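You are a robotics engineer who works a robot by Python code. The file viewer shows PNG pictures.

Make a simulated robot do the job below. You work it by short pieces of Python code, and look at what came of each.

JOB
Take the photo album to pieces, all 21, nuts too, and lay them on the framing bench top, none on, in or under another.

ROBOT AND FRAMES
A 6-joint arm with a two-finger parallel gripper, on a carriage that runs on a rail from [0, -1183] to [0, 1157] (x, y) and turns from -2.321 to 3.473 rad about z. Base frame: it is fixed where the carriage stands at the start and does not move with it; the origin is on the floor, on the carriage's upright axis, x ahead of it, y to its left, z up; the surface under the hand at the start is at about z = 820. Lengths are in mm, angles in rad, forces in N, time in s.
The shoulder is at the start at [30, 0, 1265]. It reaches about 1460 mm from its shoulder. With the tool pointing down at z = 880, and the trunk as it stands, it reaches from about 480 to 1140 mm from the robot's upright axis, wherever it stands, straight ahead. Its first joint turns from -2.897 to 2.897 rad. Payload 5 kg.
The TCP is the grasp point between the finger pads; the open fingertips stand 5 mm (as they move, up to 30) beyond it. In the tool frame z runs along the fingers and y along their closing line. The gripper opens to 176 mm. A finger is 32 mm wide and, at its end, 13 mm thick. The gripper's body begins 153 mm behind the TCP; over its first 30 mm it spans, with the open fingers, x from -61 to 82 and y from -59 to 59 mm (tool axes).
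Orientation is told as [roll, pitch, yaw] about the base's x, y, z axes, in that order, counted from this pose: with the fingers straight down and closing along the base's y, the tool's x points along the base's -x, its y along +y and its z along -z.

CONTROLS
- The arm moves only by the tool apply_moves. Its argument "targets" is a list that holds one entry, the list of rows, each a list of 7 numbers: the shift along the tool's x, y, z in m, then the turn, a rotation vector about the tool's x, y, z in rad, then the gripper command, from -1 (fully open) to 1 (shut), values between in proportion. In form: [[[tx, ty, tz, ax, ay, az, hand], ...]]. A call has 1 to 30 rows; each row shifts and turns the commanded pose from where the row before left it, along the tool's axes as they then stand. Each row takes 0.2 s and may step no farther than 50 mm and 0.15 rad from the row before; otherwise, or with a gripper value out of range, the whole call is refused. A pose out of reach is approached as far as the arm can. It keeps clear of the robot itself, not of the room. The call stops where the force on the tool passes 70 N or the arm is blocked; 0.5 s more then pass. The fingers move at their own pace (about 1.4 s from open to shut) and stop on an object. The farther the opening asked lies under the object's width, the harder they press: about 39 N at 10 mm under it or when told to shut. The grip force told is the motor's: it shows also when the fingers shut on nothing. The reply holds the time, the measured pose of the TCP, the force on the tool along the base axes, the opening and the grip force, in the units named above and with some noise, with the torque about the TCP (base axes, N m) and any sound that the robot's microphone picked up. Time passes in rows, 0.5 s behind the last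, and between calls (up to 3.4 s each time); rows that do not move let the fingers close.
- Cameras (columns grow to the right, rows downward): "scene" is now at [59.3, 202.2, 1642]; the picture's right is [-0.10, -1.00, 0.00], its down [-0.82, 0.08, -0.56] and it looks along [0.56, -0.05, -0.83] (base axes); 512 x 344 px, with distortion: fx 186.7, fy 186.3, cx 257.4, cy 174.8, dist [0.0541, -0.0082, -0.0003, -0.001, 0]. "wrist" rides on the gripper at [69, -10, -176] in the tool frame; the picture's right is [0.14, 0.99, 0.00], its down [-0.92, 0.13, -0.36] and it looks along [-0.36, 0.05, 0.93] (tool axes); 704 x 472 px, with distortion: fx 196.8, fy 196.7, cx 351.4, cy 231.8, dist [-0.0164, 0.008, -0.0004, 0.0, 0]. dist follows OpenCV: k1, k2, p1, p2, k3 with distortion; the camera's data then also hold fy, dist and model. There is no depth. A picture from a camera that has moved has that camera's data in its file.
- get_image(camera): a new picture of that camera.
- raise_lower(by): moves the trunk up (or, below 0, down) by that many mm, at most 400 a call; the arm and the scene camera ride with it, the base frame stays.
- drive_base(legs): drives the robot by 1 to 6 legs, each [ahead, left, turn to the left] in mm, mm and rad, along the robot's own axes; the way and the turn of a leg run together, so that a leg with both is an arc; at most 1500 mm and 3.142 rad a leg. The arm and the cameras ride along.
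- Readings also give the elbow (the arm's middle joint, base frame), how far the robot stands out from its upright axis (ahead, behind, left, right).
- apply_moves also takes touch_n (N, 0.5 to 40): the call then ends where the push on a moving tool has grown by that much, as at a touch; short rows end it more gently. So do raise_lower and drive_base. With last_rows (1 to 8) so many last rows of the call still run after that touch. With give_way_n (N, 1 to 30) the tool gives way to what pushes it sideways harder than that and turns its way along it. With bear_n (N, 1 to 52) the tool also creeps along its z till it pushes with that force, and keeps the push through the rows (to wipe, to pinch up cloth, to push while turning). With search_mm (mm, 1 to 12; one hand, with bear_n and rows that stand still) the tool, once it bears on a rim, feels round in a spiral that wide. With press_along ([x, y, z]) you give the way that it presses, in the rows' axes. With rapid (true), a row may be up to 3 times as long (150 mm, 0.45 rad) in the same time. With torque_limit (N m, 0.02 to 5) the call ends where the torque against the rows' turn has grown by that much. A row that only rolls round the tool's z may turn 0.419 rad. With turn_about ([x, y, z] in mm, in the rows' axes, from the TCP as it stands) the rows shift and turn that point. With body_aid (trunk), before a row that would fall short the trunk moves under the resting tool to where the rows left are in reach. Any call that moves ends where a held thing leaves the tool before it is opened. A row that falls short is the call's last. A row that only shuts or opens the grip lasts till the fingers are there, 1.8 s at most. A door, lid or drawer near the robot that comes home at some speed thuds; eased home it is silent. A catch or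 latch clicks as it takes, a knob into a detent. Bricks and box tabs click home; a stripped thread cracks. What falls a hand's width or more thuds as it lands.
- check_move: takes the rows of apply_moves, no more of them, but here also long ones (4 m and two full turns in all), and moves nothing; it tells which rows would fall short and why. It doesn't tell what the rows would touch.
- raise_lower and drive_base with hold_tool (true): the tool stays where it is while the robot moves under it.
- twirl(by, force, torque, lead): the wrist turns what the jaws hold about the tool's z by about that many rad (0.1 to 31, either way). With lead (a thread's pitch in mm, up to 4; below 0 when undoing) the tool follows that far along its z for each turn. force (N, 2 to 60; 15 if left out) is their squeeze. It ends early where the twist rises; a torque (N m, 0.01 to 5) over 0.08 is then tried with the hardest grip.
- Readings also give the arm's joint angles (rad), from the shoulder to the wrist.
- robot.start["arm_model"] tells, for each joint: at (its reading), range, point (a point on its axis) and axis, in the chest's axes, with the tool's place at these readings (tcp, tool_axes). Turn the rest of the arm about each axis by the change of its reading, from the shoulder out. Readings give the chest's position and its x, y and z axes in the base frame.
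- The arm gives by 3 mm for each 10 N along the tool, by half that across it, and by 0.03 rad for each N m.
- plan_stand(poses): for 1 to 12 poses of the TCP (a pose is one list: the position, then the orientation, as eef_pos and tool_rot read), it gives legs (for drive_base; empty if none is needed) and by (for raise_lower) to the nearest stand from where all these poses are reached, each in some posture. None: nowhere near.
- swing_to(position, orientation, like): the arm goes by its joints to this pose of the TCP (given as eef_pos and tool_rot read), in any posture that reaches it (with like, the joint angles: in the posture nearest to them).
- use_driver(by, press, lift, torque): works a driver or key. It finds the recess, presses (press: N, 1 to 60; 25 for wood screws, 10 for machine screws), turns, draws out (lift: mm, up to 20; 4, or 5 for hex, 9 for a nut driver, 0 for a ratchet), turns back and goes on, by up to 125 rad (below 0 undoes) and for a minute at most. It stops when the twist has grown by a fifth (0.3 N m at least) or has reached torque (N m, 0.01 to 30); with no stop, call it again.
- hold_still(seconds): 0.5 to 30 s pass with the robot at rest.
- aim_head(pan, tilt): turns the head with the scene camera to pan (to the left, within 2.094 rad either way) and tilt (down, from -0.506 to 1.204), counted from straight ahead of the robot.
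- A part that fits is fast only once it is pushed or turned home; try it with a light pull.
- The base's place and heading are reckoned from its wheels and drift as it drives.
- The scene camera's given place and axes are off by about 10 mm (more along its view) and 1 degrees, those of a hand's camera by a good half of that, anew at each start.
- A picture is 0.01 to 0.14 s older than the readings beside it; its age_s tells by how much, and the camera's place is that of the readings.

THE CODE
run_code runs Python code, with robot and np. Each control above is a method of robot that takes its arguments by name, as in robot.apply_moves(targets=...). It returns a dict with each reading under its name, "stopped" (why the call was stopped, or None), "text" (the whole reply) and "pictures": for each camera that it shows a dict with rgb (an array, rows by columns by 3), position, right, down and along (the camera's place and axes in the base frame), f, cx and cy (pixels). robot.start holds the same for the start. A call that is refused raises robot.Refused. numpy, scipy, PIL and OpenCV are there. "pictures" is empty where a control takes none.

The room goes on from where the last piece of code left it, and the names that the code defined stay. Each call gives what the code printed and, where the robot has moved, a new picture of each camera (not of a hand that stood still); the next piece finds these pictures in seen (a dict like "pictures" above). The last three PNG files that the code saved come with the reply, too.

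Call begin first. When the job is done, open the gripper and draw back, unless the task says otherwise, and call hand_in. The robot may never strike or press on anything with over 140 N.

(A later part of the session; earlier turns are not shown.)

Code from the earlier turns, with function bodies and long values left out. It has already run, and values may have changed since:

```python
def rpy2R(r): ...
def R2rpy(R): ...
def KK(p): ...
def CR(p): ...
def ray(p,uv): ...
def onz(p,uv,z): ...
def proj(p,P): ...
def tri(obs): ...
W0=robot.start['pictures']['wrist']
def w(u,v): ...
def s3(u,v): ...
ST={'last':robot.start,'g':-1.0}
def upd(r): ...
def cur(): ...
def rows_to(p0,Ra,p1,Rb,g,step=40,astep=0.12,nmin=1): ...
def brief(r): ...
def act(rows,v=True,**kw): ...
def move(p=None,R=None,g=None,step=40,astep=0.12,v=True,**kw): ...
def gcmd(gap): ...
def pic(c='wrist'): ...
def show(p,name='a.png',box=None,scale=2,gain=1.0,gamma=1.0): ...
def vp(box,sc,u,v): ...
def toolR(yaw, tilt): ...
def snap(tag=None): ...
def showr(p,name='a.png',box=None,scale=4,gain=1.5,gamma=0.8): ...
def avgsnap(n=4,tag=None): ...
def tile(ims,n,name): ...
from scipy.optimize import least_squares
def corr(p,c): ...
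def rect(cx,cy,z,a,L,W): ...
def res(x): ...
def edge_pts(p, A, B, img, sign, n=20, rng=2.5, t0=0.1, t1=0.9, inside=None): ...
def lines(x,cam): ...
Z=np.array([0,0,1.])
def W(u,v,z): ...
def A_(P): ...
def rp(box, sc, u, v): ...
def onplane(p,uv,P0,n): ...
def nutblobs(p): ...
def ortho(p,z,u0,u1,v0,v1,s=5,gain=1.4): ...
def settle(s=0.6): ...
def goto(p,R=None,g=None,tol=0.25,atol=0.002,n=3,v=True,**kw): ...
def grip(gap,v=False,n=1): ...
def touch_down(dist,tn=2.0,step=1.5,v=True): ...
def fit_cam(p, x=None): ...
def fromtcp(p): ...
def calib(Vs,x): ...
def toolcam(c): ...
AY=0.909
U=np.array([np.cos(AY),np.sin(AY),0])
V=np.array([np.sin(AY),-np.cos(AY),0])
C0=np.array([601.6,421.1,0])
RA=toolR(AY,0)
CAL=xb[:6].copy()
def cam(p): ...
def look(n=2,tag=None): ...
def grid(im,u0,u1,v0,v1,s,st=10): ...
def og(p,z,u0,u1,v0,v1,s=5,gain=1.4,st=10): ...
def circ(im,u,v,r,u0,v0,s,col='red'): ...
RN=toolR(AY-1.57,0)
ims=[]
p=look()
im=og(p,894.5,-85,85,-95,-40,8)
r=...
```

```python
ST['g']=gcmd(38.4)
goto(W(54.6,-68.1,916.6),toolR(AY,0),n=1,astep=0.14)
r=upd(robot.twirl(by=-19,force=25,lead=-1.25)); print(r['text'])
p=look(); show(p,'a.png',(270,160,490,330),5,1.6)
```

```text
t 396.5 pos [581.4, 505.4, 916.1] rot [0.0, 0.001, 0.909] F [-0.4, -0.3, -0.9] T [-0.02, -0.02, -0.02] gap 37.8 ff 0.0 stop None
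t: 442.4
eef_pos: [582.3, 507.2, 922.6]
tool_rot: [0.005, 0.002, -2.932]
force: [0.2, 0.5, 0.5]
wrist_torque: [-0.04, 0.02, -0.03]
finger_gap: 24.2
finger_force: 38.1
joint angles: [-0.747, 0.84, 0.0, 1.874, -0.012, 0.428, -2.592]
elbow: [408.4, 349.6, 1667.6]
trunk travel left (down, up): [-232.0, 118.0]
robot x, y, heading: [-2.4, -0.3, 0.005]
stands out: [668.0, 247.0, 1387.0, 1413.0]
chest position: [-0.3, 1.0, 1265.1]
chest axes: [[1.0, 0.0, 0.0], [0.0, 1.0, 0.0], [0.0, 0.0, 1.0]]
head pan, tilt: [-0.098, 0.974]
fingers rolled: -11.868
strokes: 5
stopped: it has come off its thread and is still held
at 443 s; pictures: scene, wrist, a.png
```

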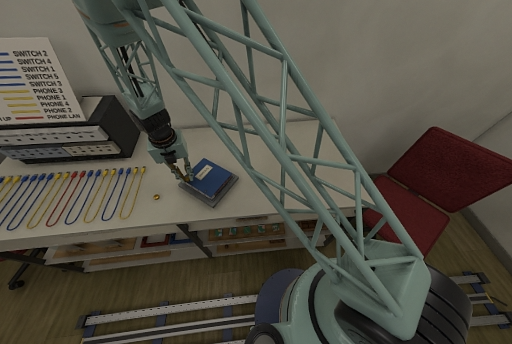

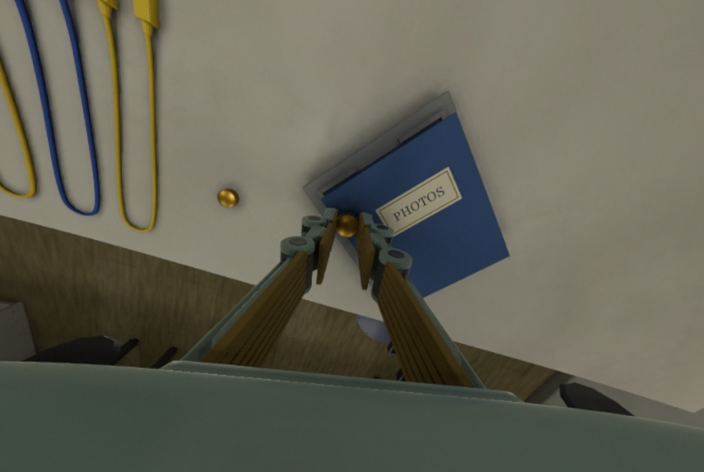

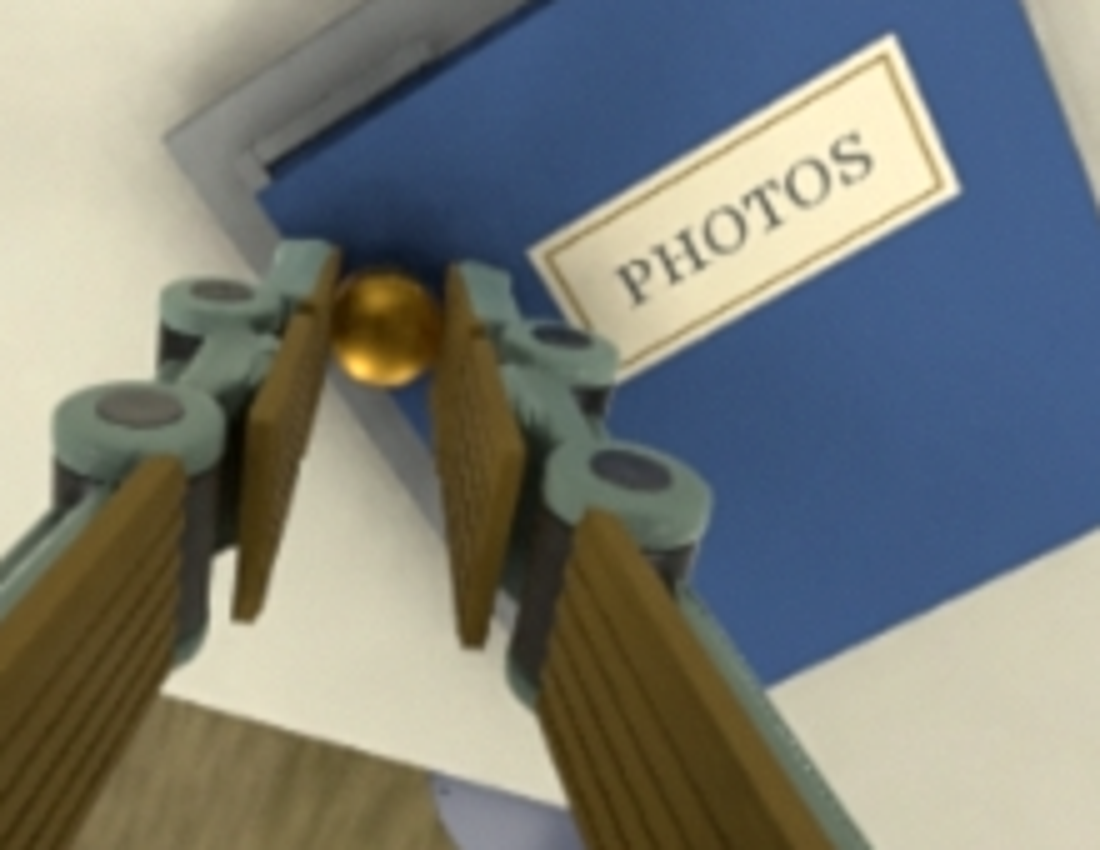

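```python
ST['g']=gcmd(12)
r=move(cur()[0]+Z*20,step=4,touch_n=6)
r=move(cur()[0]+Z*20,toolR(AY+1.0,0),astep=0.14,v=False)
r=move([610,670,950],toolR(AY,0),step=25,astep=0.12)
goto([610,670,866],toolR(AY,0),n=1,step=20)
r=touch_down(20,tn=2.5,step=1.0)
grip(42); move(cur()[0]+Z*20,step=10,v=False); move([610,670,970],v=False)
move([660,360,1000],toolR(AY+1.5708,0.3),g=-1,v=False)
move([715,334,953],toolR(AY+1.5708,0.8),v=False)
r=move(W(0,50,925),toolR(AY+1.5708,1.15),step=20,astep=0.06)
p=look(4,'fore3'); showr(p,'a.png',(200,40,500,240),5,2.0,0.7); PF=p
```

```text
t 444.5 pos [580.9, 506.5, 944.6] rot [0.005, 0.002, -2.932] F [-0.4, 0.2, -0.2] T [0.03, 0.03, 0.02] gap 24.2 ff 38.2 stop None
t 449.5 pos [610.4, 672.1, 952.3] rot [0.003, -0.004, 0.908] F [-0.6, -0.5, -0.1] T [0.03, 0.0, 0.0] gap 24.2 ff 38.5 stop None
t 452.6 pos [610.8, 669.9, 866.6] rot [0.002, 0.005, 0.911] F [0.3, -1.0, -0.2] T [0.03, -0.01, 0.0] gap 24.2 ff 38.8 stop None
t 456.6 pos [610.0, 669.7, 852.3] rot [0.002, 0.005, 0.911] F [0.9, -0.1, 0.1] T [0.03, -0.01, -0.03] gap 24.2 ff 38.9 stop stopped in row 17: the force on the tool changed by as much as was asked; the commanded pose now lies on the row's line, as far along as the tool got
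t 465.9 pos [640.7, 391.0, 926.1] rot [-0.001, -1.149, 2.485] F [0.1, 0.0, 0.0] T [-0.01, -0.05, -0.08] gap 175.9 ff 0.0 stop None
at 466 s; pictures: scene, wrist, a.png
```

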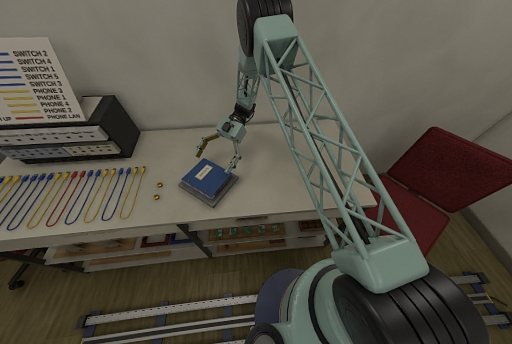

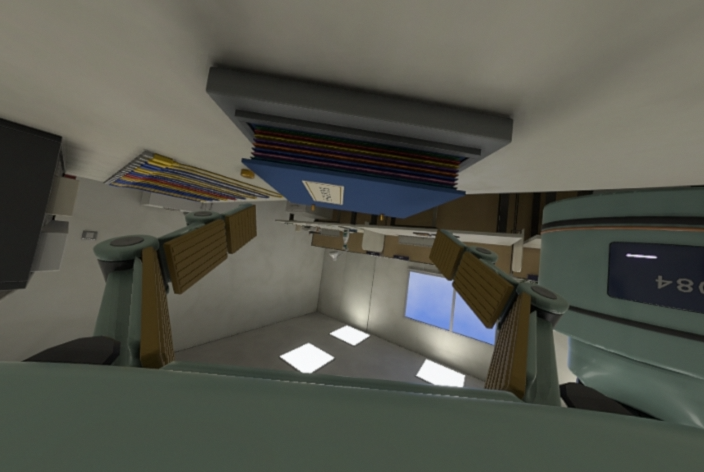

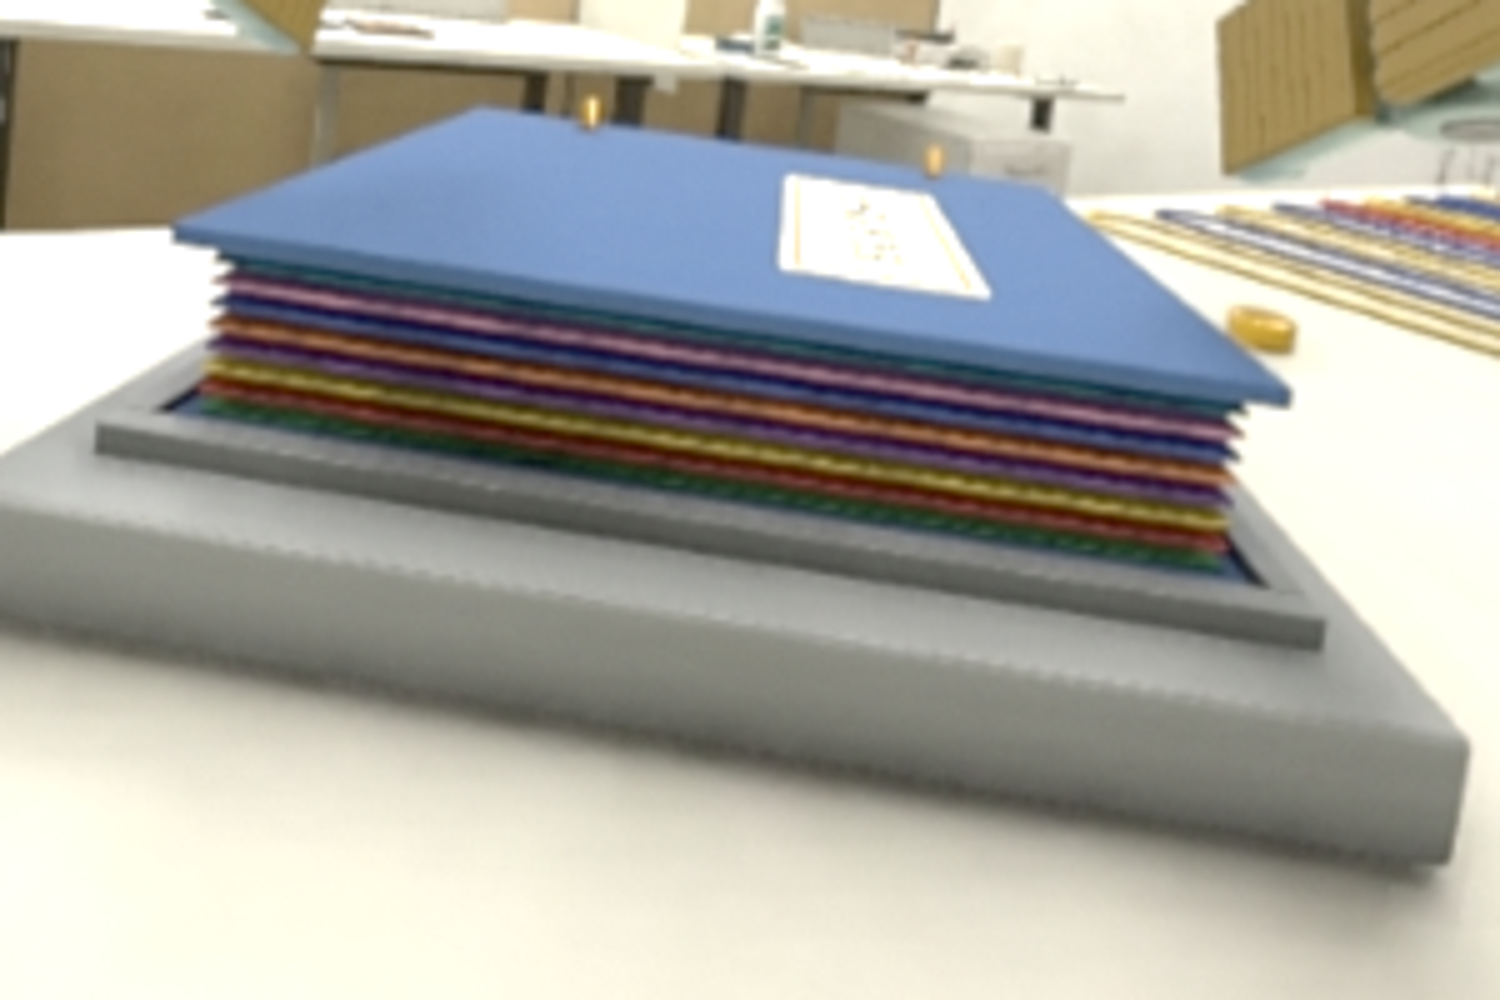

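```python
def tip(g): return 29.8-97.7+np.sqrt(97.7**2-(g/2-22.5)**2)
move([660,360,1000],toolR(AY+1.5708,0.5),step=25,astep=0.1,v=False)
move(W(0,0,960),RA,v=False)
TCAM=toolcam(CAL)
def tview(p):
    q=dict(TCAM); q['rgb']=p['rgb']; return q
def fit_rect(p,x0,chan,free=(0,1,3,4,5),sides=(0,1,2,3),rngs=(4,2),thr=4,tr=None,sign=1,verbose=True):
    # x: u,v,z,angle,L,W in the album frame; p: calibrated view
    x=np.array(x0,float); free=list(free)
    def P4(x): return rect(*(C0+U*x[0]+V*x[1])[:2],x[2],AY+x[3],x[4],x[5])
    for rg in rngs:
        P=P4(x); E=[]
        for k in sides:
            for (t0,t1) in (tr or {}).get(k,[(0.06,0.94)]):
                e=[a for a in edge_pts(p,P[k],P[(k+1)%4],chan,sign,n=max(4,int(24*(t1-t0))),rng=rg,inside=P.mean(0),t0=t0,t1=t1) if a[3]>thr]
                if e: E.append((k,np.array([a[0] for a in e]),np.array([a[1] for a in e]),np.array([a[2] for a in e])))
        def f(y):
            xx=x.copy(); xx[free]=y; P=P4(xx)
            return np.concatenate([((proj(p,P[k]+(P[(k+1)%4]-P[k])*ts[:,None])-uv)*nr).sum(1) for k,ts,uv,nr in E])
        s=least_squares(f,x[free],loss='soft_l1',f_scale=0.2); x[free]=s.x
    if verbose: print('rect',np.round(x,3).tolist(),'rms %.2f'%np.sqrt(np.mean(s.fun**2)),[(e[0],len(e[1])) for e in E])
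    return x
def blue(p): return p['rgb'][...,2].astype(float)-p['rgb'][...,0]
goto(W(0,0,905),RA,n=1)
p=look(); print(A_(p['tcp'])); x=fit_rect(p,[0,0,881,0,189,163.5],blue(p))
og(p,881,-130,130,-115,115,4).save('a.png')
```

```text
t 473.9 pos [601.4, 420.8, 904.0] rot [0.002, 0.002, 0.906] F [0.0, 0.0, -0.1] T [0.02, 0.0, 0.0] gap 175.9 ff 0.1 stop None
[ -0.36   0.03 904.  ]
rect [-1.193, 0.244, 881.0, 0.001, 189.922, 163.798] rms 0.12 [(0, 21), (1, 21), (2, 21), (3, 21)]
at 475 s; pictures: scene, wrist, a.png
```

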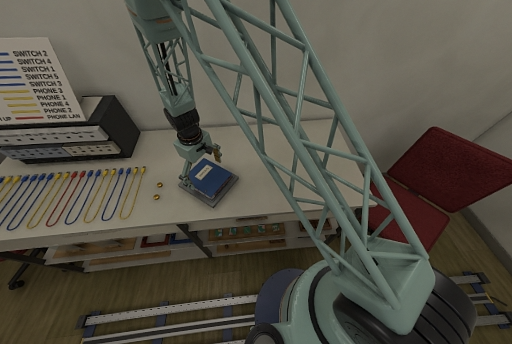

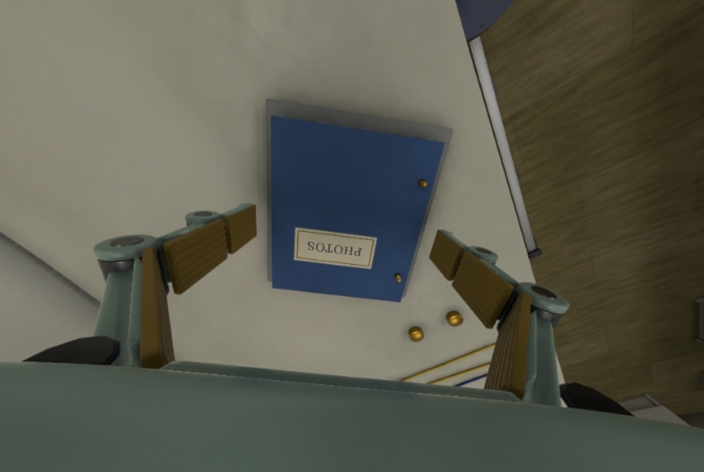

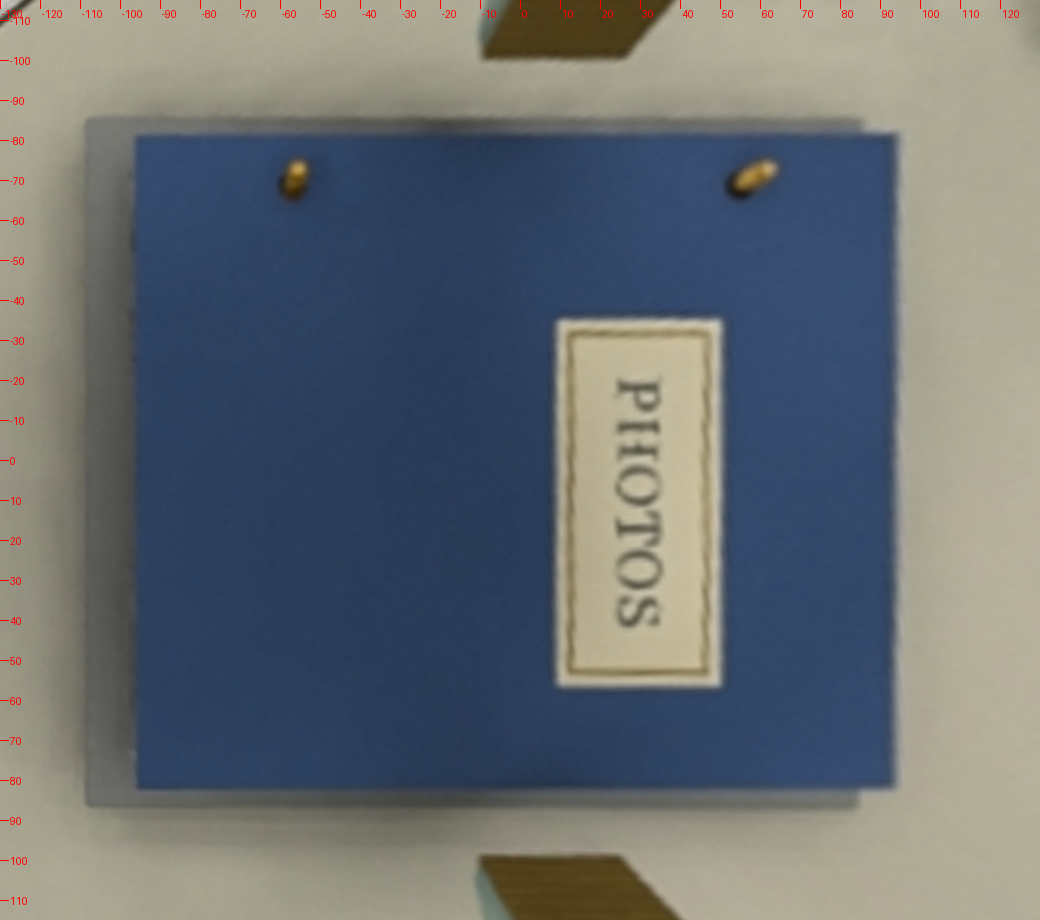

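```python
def rel(d,g=None,step=3,v=False,**kw):
    # shift by d (base axes) with no turn
    p0,R=cur(); return act(rows_to(p0,R,p0+np.array(d,float),R,ST['g'] if g is None else g,step=step),v=v,**kw)
def FA(r): return np.array(r.get('mean force',r['force']))@np.c_[U,V,Z]
r=rel([0,0,886.0-904.2],step=2,touch_n=3,v=True)
for g in (167,162,158):
    grip(g); r=settle(); print(g,A_(r['eef_pos']),r['finger_gap'],r['finger_force'],FA(r),r['wrist_torque'])
    if r['finger_force']>12: break
p=look(); x=fit_rect(p,[0,0,881,0,189,163.5],blue(p),tr={0:[(.06,.94)],1:[(.06,.3),(.75,.94)],3:[(.06,.25),(.7,.94)]})
og(p,881,-130,130,-115,115,4).save('a.png')
```

```text
t 477.0 pos [602.6, 421.6, 885.8] rot [0.002, 0.002, 0.906] F [-0.2, 0.6, -0.4] T [-0.01, 0.0, -0.02] gap 175.9 ff 0.0 stop None
167 [  0.89   0.32 885.9 ] 166.9 0.1 [-0.18 -0.02  0.27] [0.02, 0.0, -0.01]
162 [  0.89   0.32 885.9 ] 162.0 1.0 [0.14 0.08 0.31] [-0.03, -0.02, 0.0]
158 [  0.89   0.32 886.2 ] 162.0 13.7 [-0.26  0.2   0.27] [-0.05, 0.03, -0.02]
rect [-0.21, 0.238, 881.0, 0.001, 190.034, 164.082] rms 0.15 [(0, 21), (1, 5), (1, 4), (2, 21), (3, 4), (3, 5)]
at 481 s; pictures: scene, wrist, a.png
```

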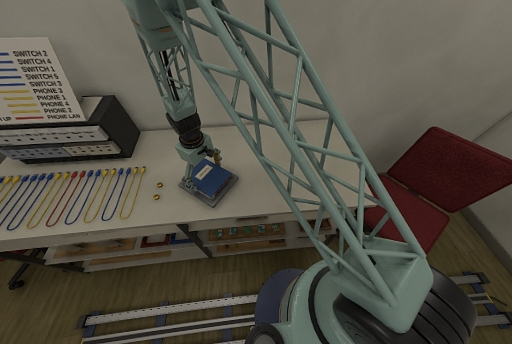

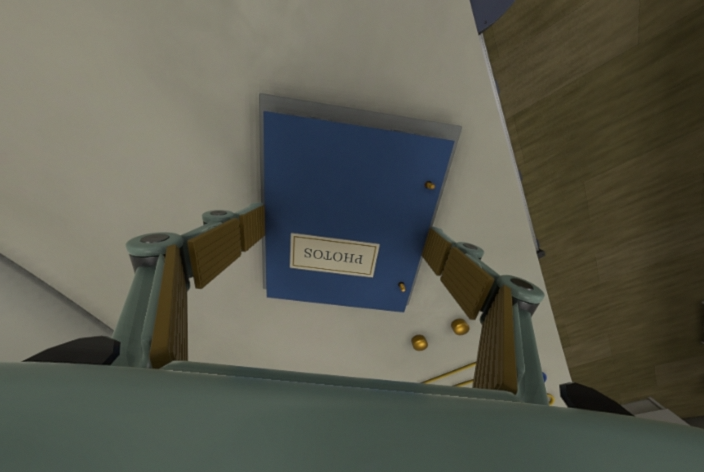

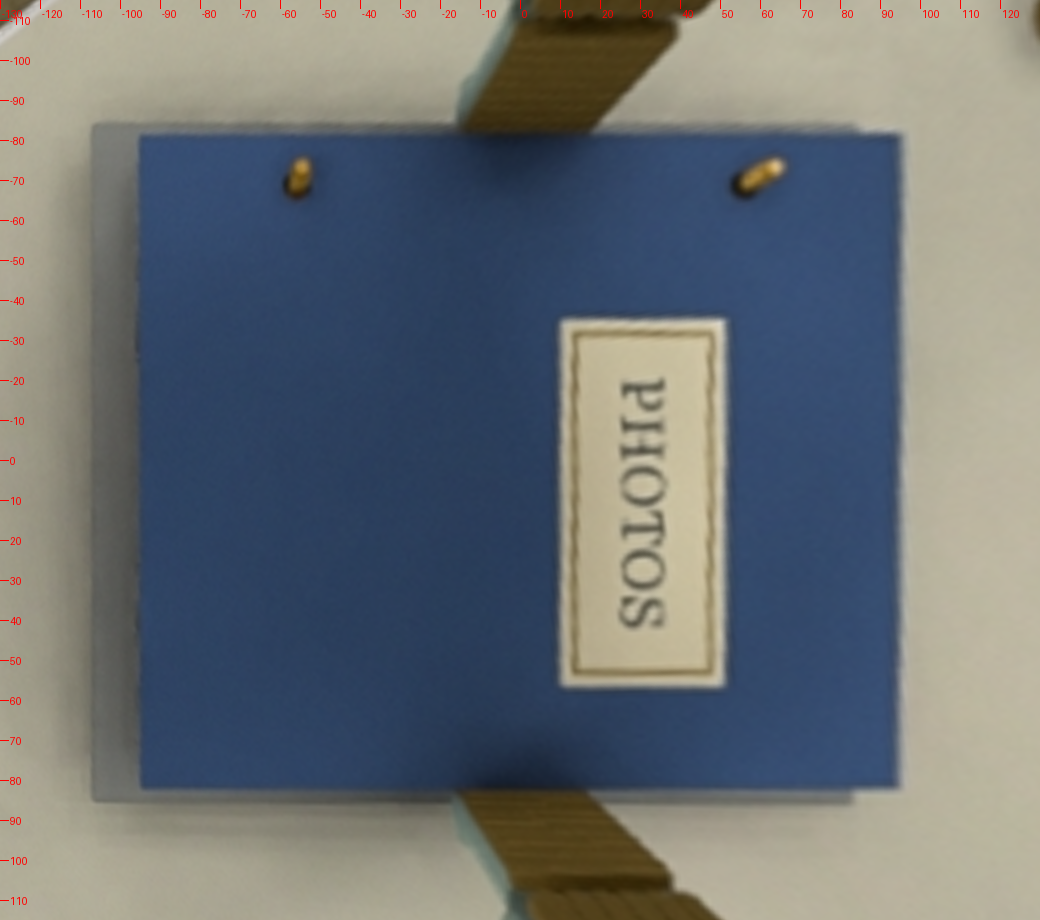

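```python
grip(157)
for d in (3,6,12):
    r=rel([0,0,d],step=1.5,touch_n=6); s=r['stopped']; r=settle(); print(A_(r['eef_pos']),r['finger_gap'],r['finger_force'],FA(r),r['wrist_torque'],s)
    if s: break
p=look(); show(p,'a.png',(220,70,500,330),4,1.5)
```

```text
[ -0.46   0.23 888.6 ] 162.0 18.7 [ 0.01  0.06 -0.5 ] [0.0, 0.0, -0.03] None
[ -0.3    0.11 894.1 ] 162.0 19.1 [ 0.78 -0.25 -1.25] [-0.02, 0.01, -0.07] None
[  0.59   0.43 907.2 ] 162.0 19.3 [-0.28 -0.07 -0.8 ] [-0.02, 0.0, 0.01] None
at 488 s; pictures: scene, wrist, a.png
```

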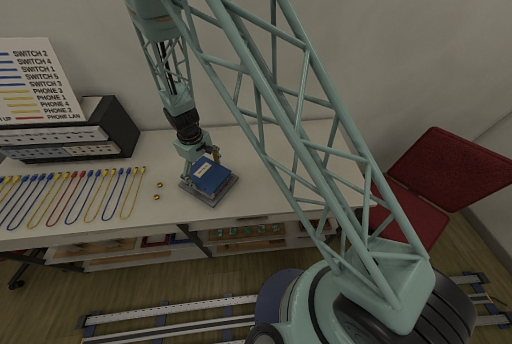

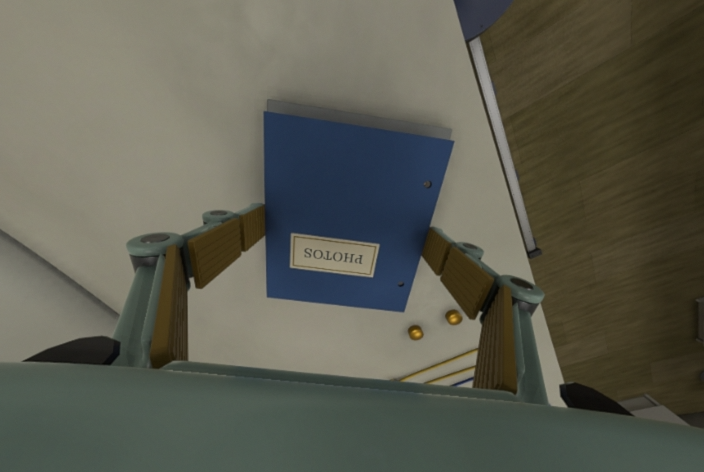

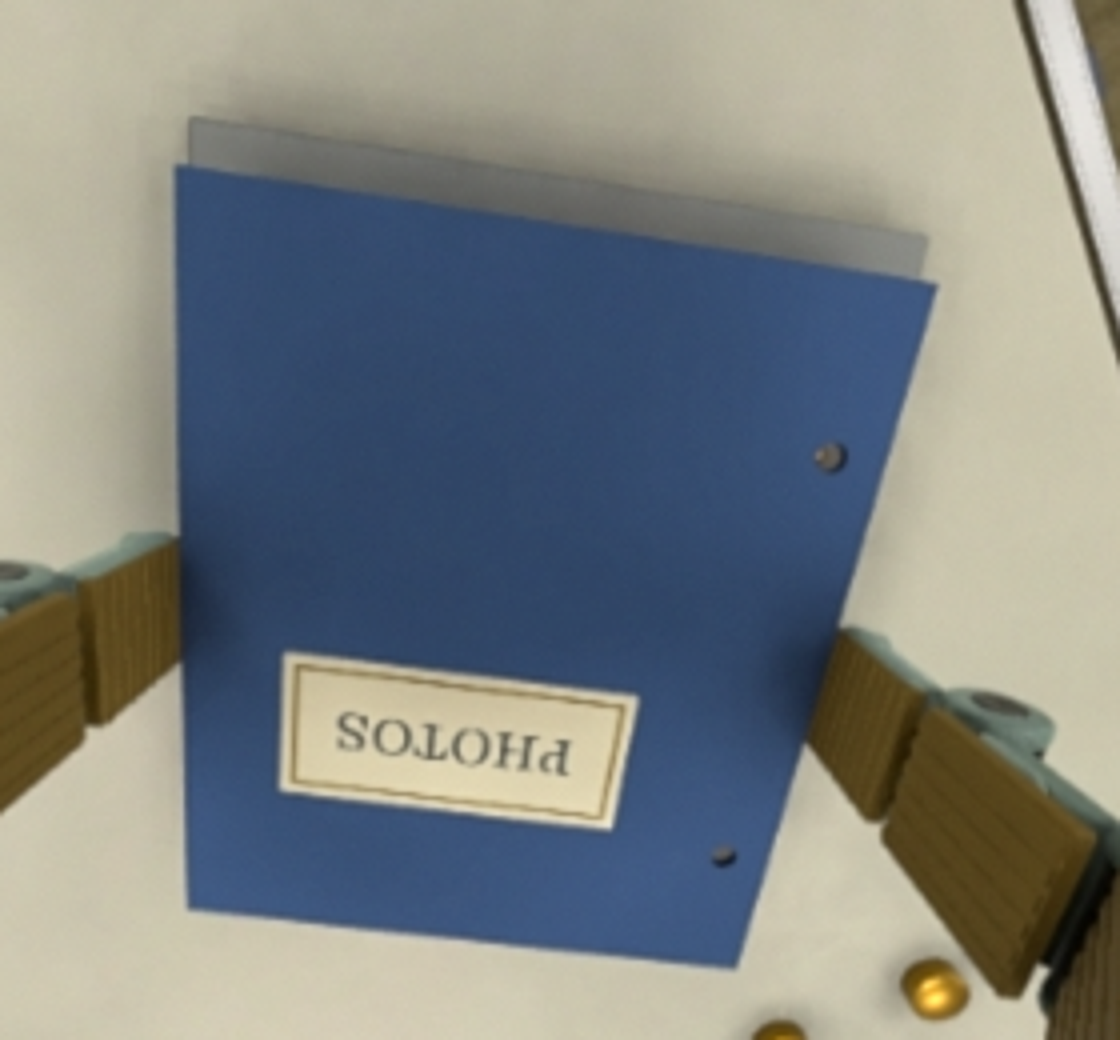

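```python
w0=dict(W0); w0['tcp']=np.array(robot.start['eef_pos']); w0['R']=rpy2R(robot.start['tool_rot']); w0=cam(w0)
print(onz(w0,[(260,44),(264,290),(621,328),(700,113),(480,83),(440,310)],820))
RZ=toolR(0,0)
rel([0,0,25],step=10)
for q in [(915,470),(915,-290),(515,-110),(515,75),(515,-290)]:
    print(q,robot.check_move(targets=[rows_to(*cur(),np.array([*q,930.]),RZ,ST['g'],step=2000,astep=3)+[[0,0,0.1,0,0,0,ST['g']]]])['text'])
r=move([915,470,935],RZ,step=25,astep=0.08)
p=look(); 
```

```text
[[ 401.33 -379.91  820.  ]
 [1044.17 -381.79  820.  ]
 [1035.92  898.89  820.  ]
 [ 394.42  635.82  820.  ]
 [ 399.54  113.21  820.  ]
 [1046.4   221.27  820.  ]]
(915, 470) every row is in reach
(915, -290) every row is in reach
(515, -110) every row is in reach
(515, 75) every row is in reach
(515, -290) every row is in reach
t 492.1 pos [915.5, 468.5, 936.3] rot [-0.001, 0.0, 0.003] F [0.1, 0.5, -0.5] T [0.06, -0.14, -0.03] gap 162.0 ff 18.9 stop None
at 493 s; pictures: scene, wrist
```

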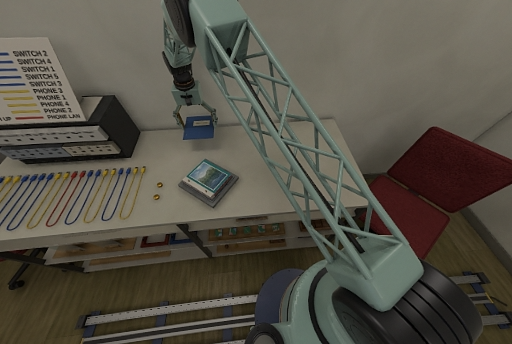

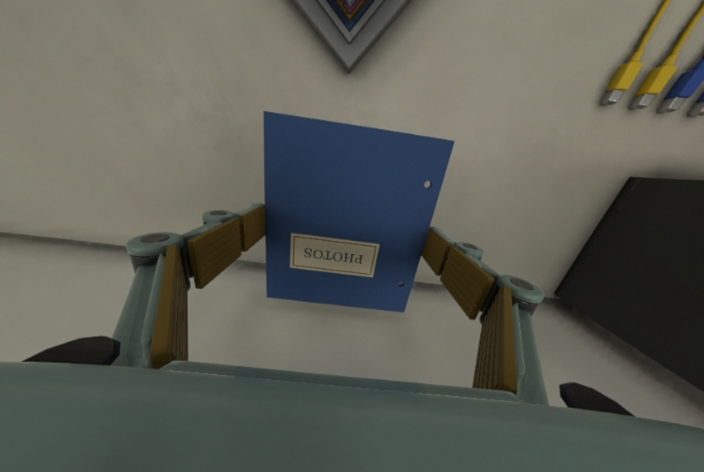

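```python
def lay(xy,R,ztouch,open_gap,up=60):
    move([*xy,ztouch+12],R,step=20,v=False); settle(); move([*xy,ztouch+8],R,v=False)
    for k in range(3):
        r=touch_down(16,tn=3,step=1.0,v=False); z=r['eef_pos'][2]
        print('down',r['eef_pos'],r['force'],r['finger_gap'],r['finger_force'],bool(r['stopped']))
        if z<ztouch+2.5: break
        r=settle()
        if abs(r['mean force'][2] if 'mean force' in r else r['force'][2])>2: break
    grip(open_gap); r=settle(); 
    rel([0,0,10],step=3); r=rel([0,0,up],step=25); print('left',r['eef_pos'],r['finger_gap'])
lay((920,470),RZ,820+tip(162),174)
p=look(); 
move(W(0,0,950),RA,v=False); goto(W(0,0,925),RA,n=0)
p=look(3); og(p,876,-130,130,-115,115,5).save('a.png'); show(p,'b.png',(230,80,490,320),4,1.5)
```

```text
down [920.9, 472.0, 830.5] [0.6, -0.3, -1.2] 162.0 19.2 True
left [921.5, 470.9, 900.7] 174.4
t 505.2 pos [601.5, 421.8, 924.6] rot [-0.001, 0.007, 0.906] F [-0.3, 0.4, -0.1] T [0.0, -0.01, -0.01] gap 174.4 ff 0.0 stop None
at 506 s; pictures: scene, wrist, a.png, b.png
```

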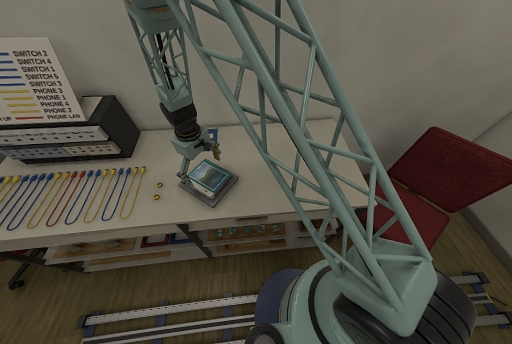

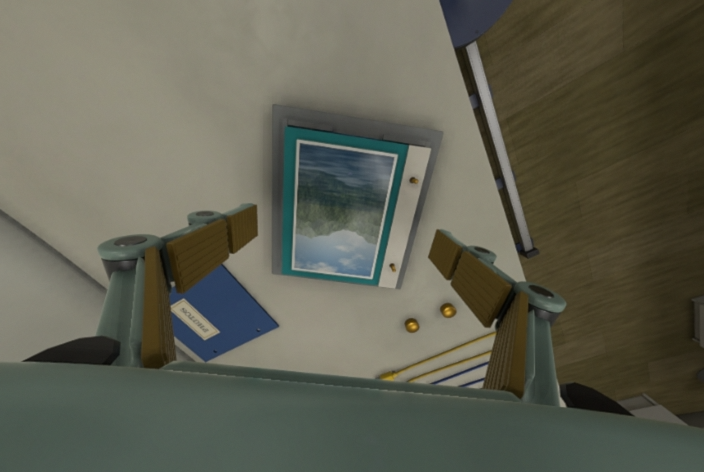

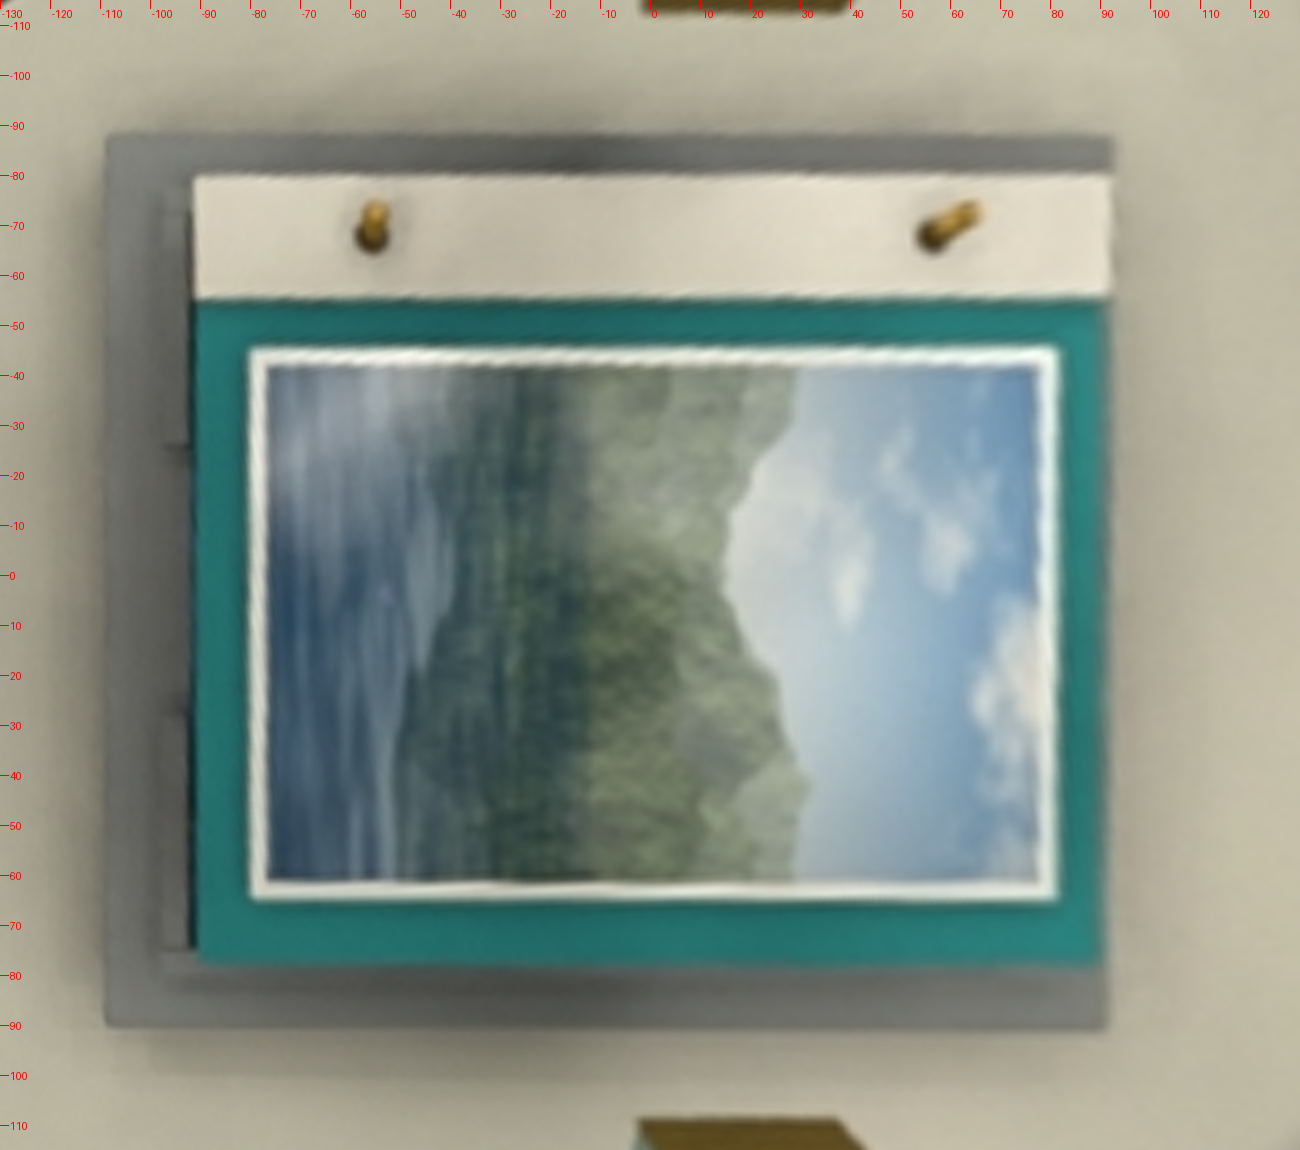

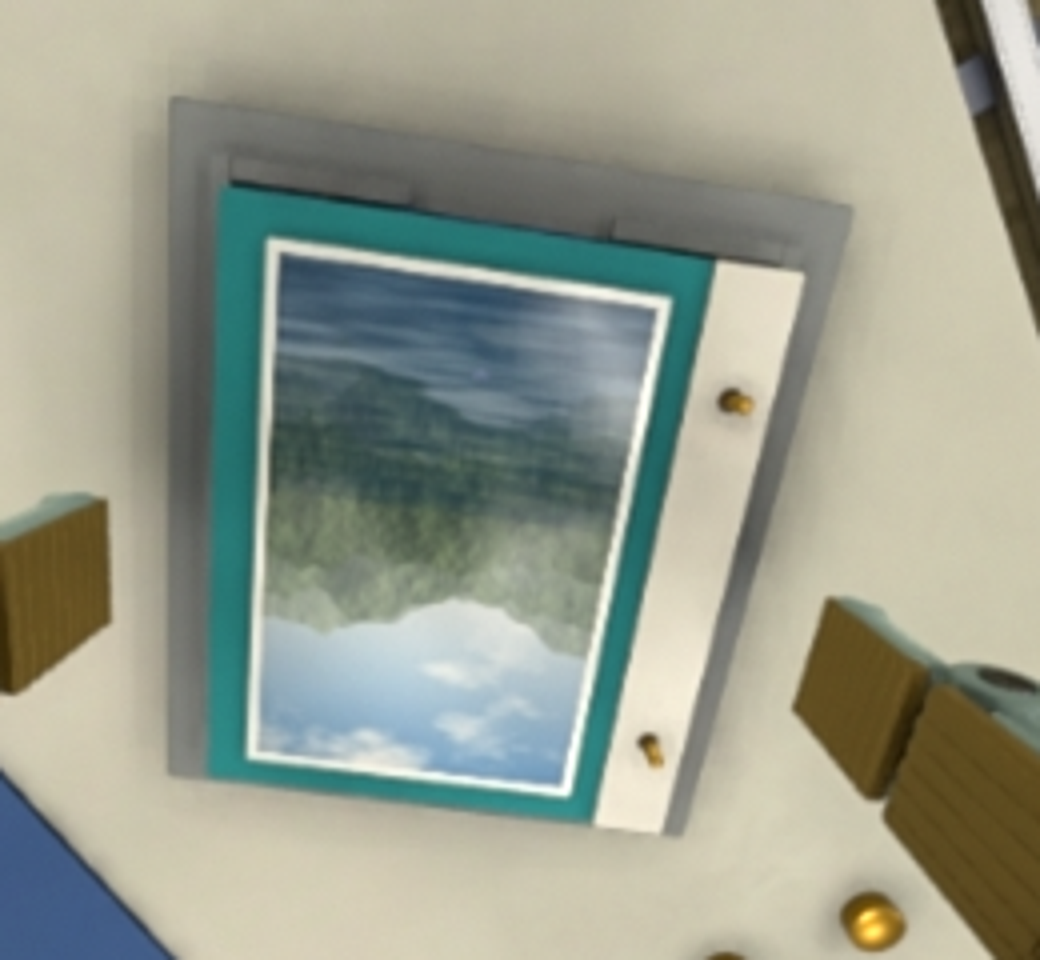

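```python
PT=p
move([660,360,1000],toolR(AY+1.5708,0.3),g=-1,v=False)
move([715,334,953],toolR(AY+1.5708,0.8),v=False)
r=move(W(0,30,920),toolR(AY+1.5708,1.15),step=20,astep=0.06)
p=look(4,'fore4'); showr(p,'a.png',(180,30,540,230),5,1.8,0.8); PF=p
```

```text
t 512.2 pos [625.3, 401.4, 919.9] rot [0.01, -1.149, 2.475] F [1.0, -0.3, -0.2] T [-0.01, 0.05, 0.01] gap 174.4 ff 0.1 stop None
at 513 s; pictures: scene, wrist, a.png
```

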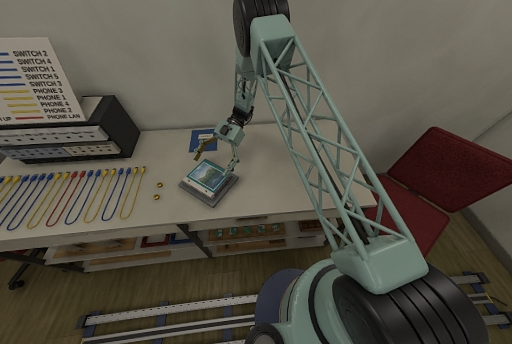

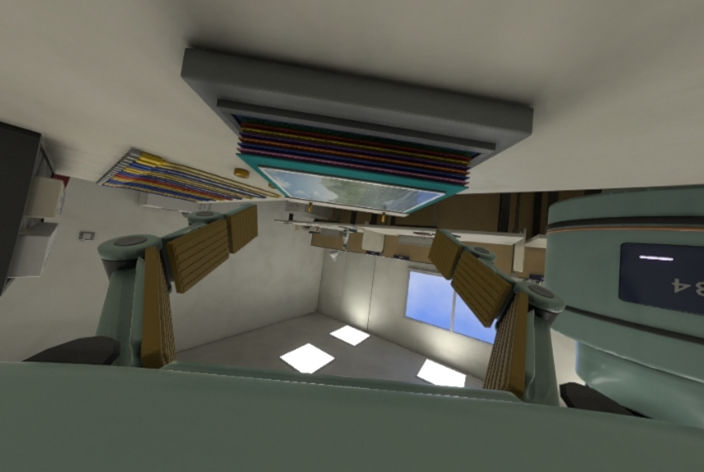

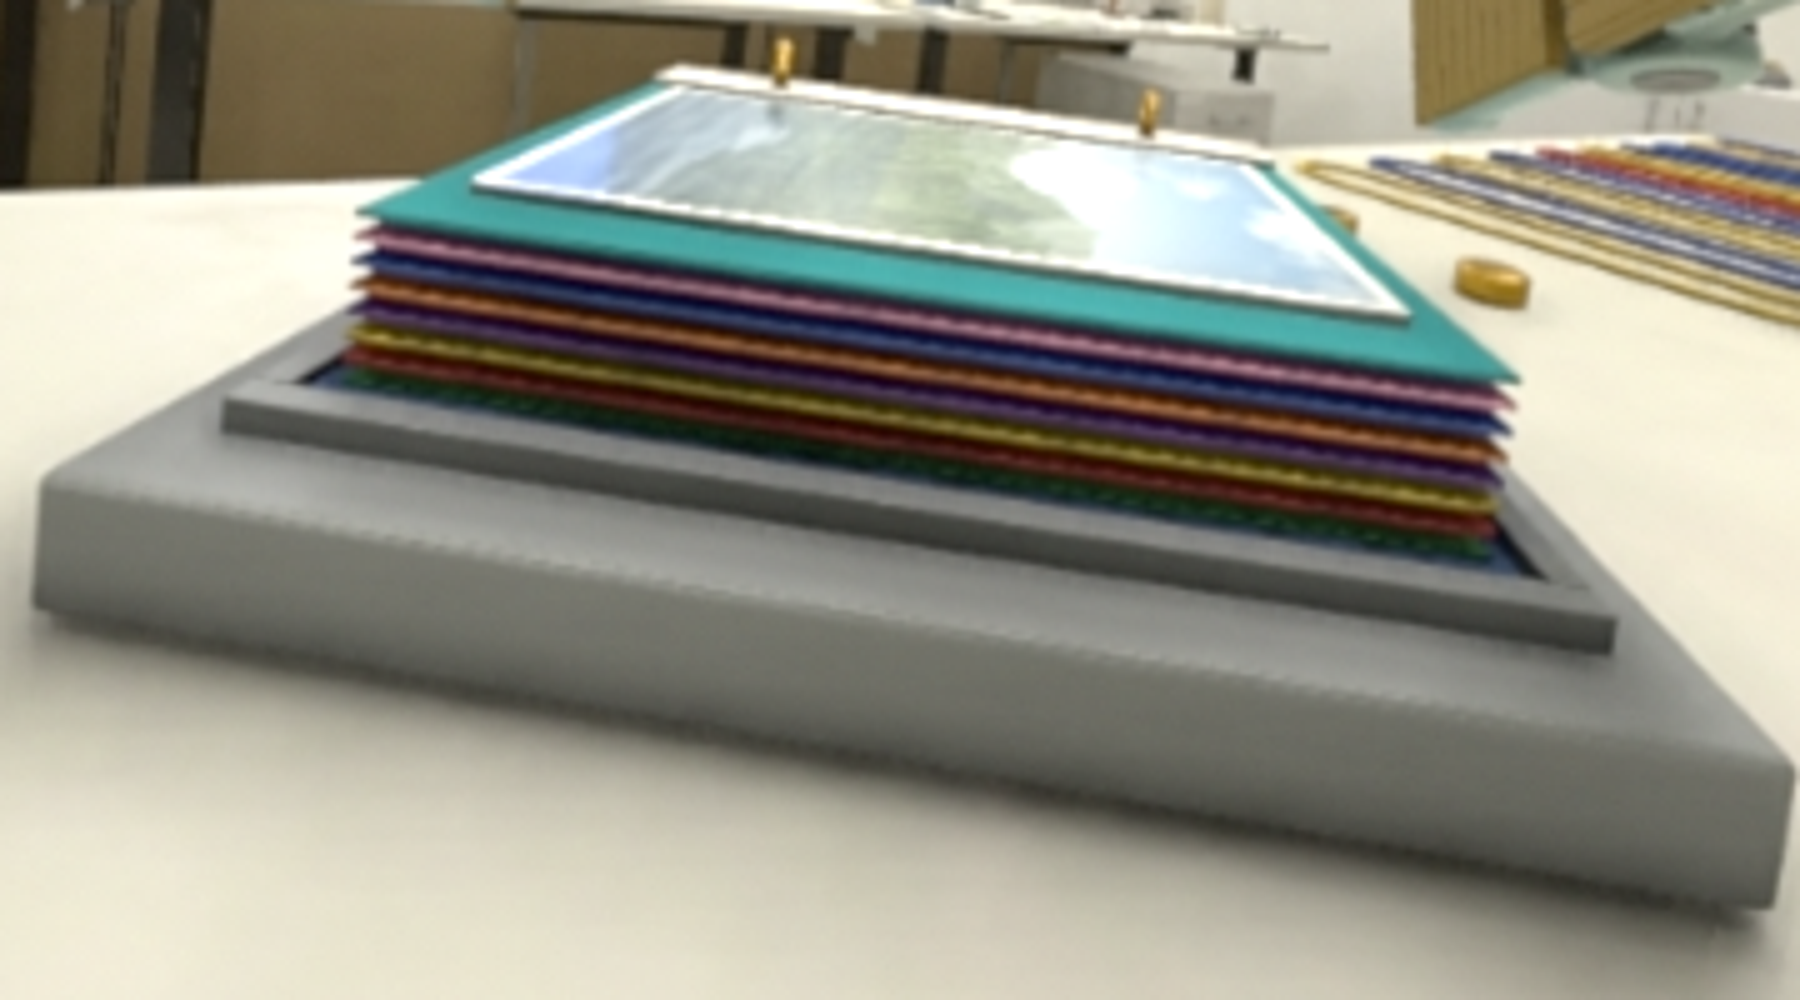

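```python
move([660,360,1000],toolR(AY+1.5708,0.5),step=25,astep=0.1,v=False)
move(W(0,0,960),RA,v=False); grip(34)
xph=fit_rect(PT,[0.5,9.7,876,0,161.5,110],PT['rgb'][...,0].astype(float),rngs=(1.5,1.2))
TCH=[]
for (u,v) in [(0,10),(0,-91),(0,-70),(0,94)]:
    move(W(u,v,925),RA,v=False); goto(W(u,v,915),RA,n=0,v=False)
    for i in range(2):
        r=touch_down(15,tn=2.2,step=0.7,v=False); z1=r['eef_pos'][2]; r=settle(); print(u,v,z1,A_(r['eef_pos']),r['tool_rot'],FA(r),r['finger_gap'])
        TCH.append(cam(avgsnap(3,'tch')))
        rel([0,0,4])
move(W(0,0,940),RA,v=False)
tile([og(q,876,-110,110,-100,100,3) for q in TCH[::2]],2,'a.png')
```

```text
rect [0.657, 9.617, 876.0, -0.0, 161.631, 110.411] rms 0.09 [(0, 21), (1, 21), (2, 21), (3, 21)]
0 10 906.8 [  0.51   9.11 906.8 ] [-0.003, -0.008, 0.91] [-0.15 -0.06  0.59] 33.9
0 10 906.1 [  0.15   9.14 906.1 ] [-0.001, -0.008, 0.91] [-0.4  -0.08  1.1 ] 33.9
0 -91 906.1 [ -1.34 -91.87 906.1 ] [0.004, 0.0, 0.909] [-0.04 -0.31  0.9 ] 33.9
0 -91 906.5 [ -1.9 -90.8 906.5] [0.004, 0.0, 0.909] [-0.35  0.06  0.86] 33.9
0 -70 907.5 [ -0.38 -70.94 907.5 ] [-0.004, 0.001, 0.911] [ 0.2  -0.4   0.72] 33.9
0 -70 905.1 [  0.27 -69.3  905.1 ] [-0.004, 0.001, 0.911] [ 0.46 -0.14  1.31] 33.9
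0 94 903.2 [ -2.28  92.92 903.2 ] [-0.005, 0.0, 0.911] [-0.16  0.49  0.78] 33.9
0 94 904.9 [ -2.06  92.87 904.9 ] [-0.005, 0.0, 0.911] [0.06 0.45 0.83] 33.9
at 565 s; pictures: scene, wrist, a.png
```

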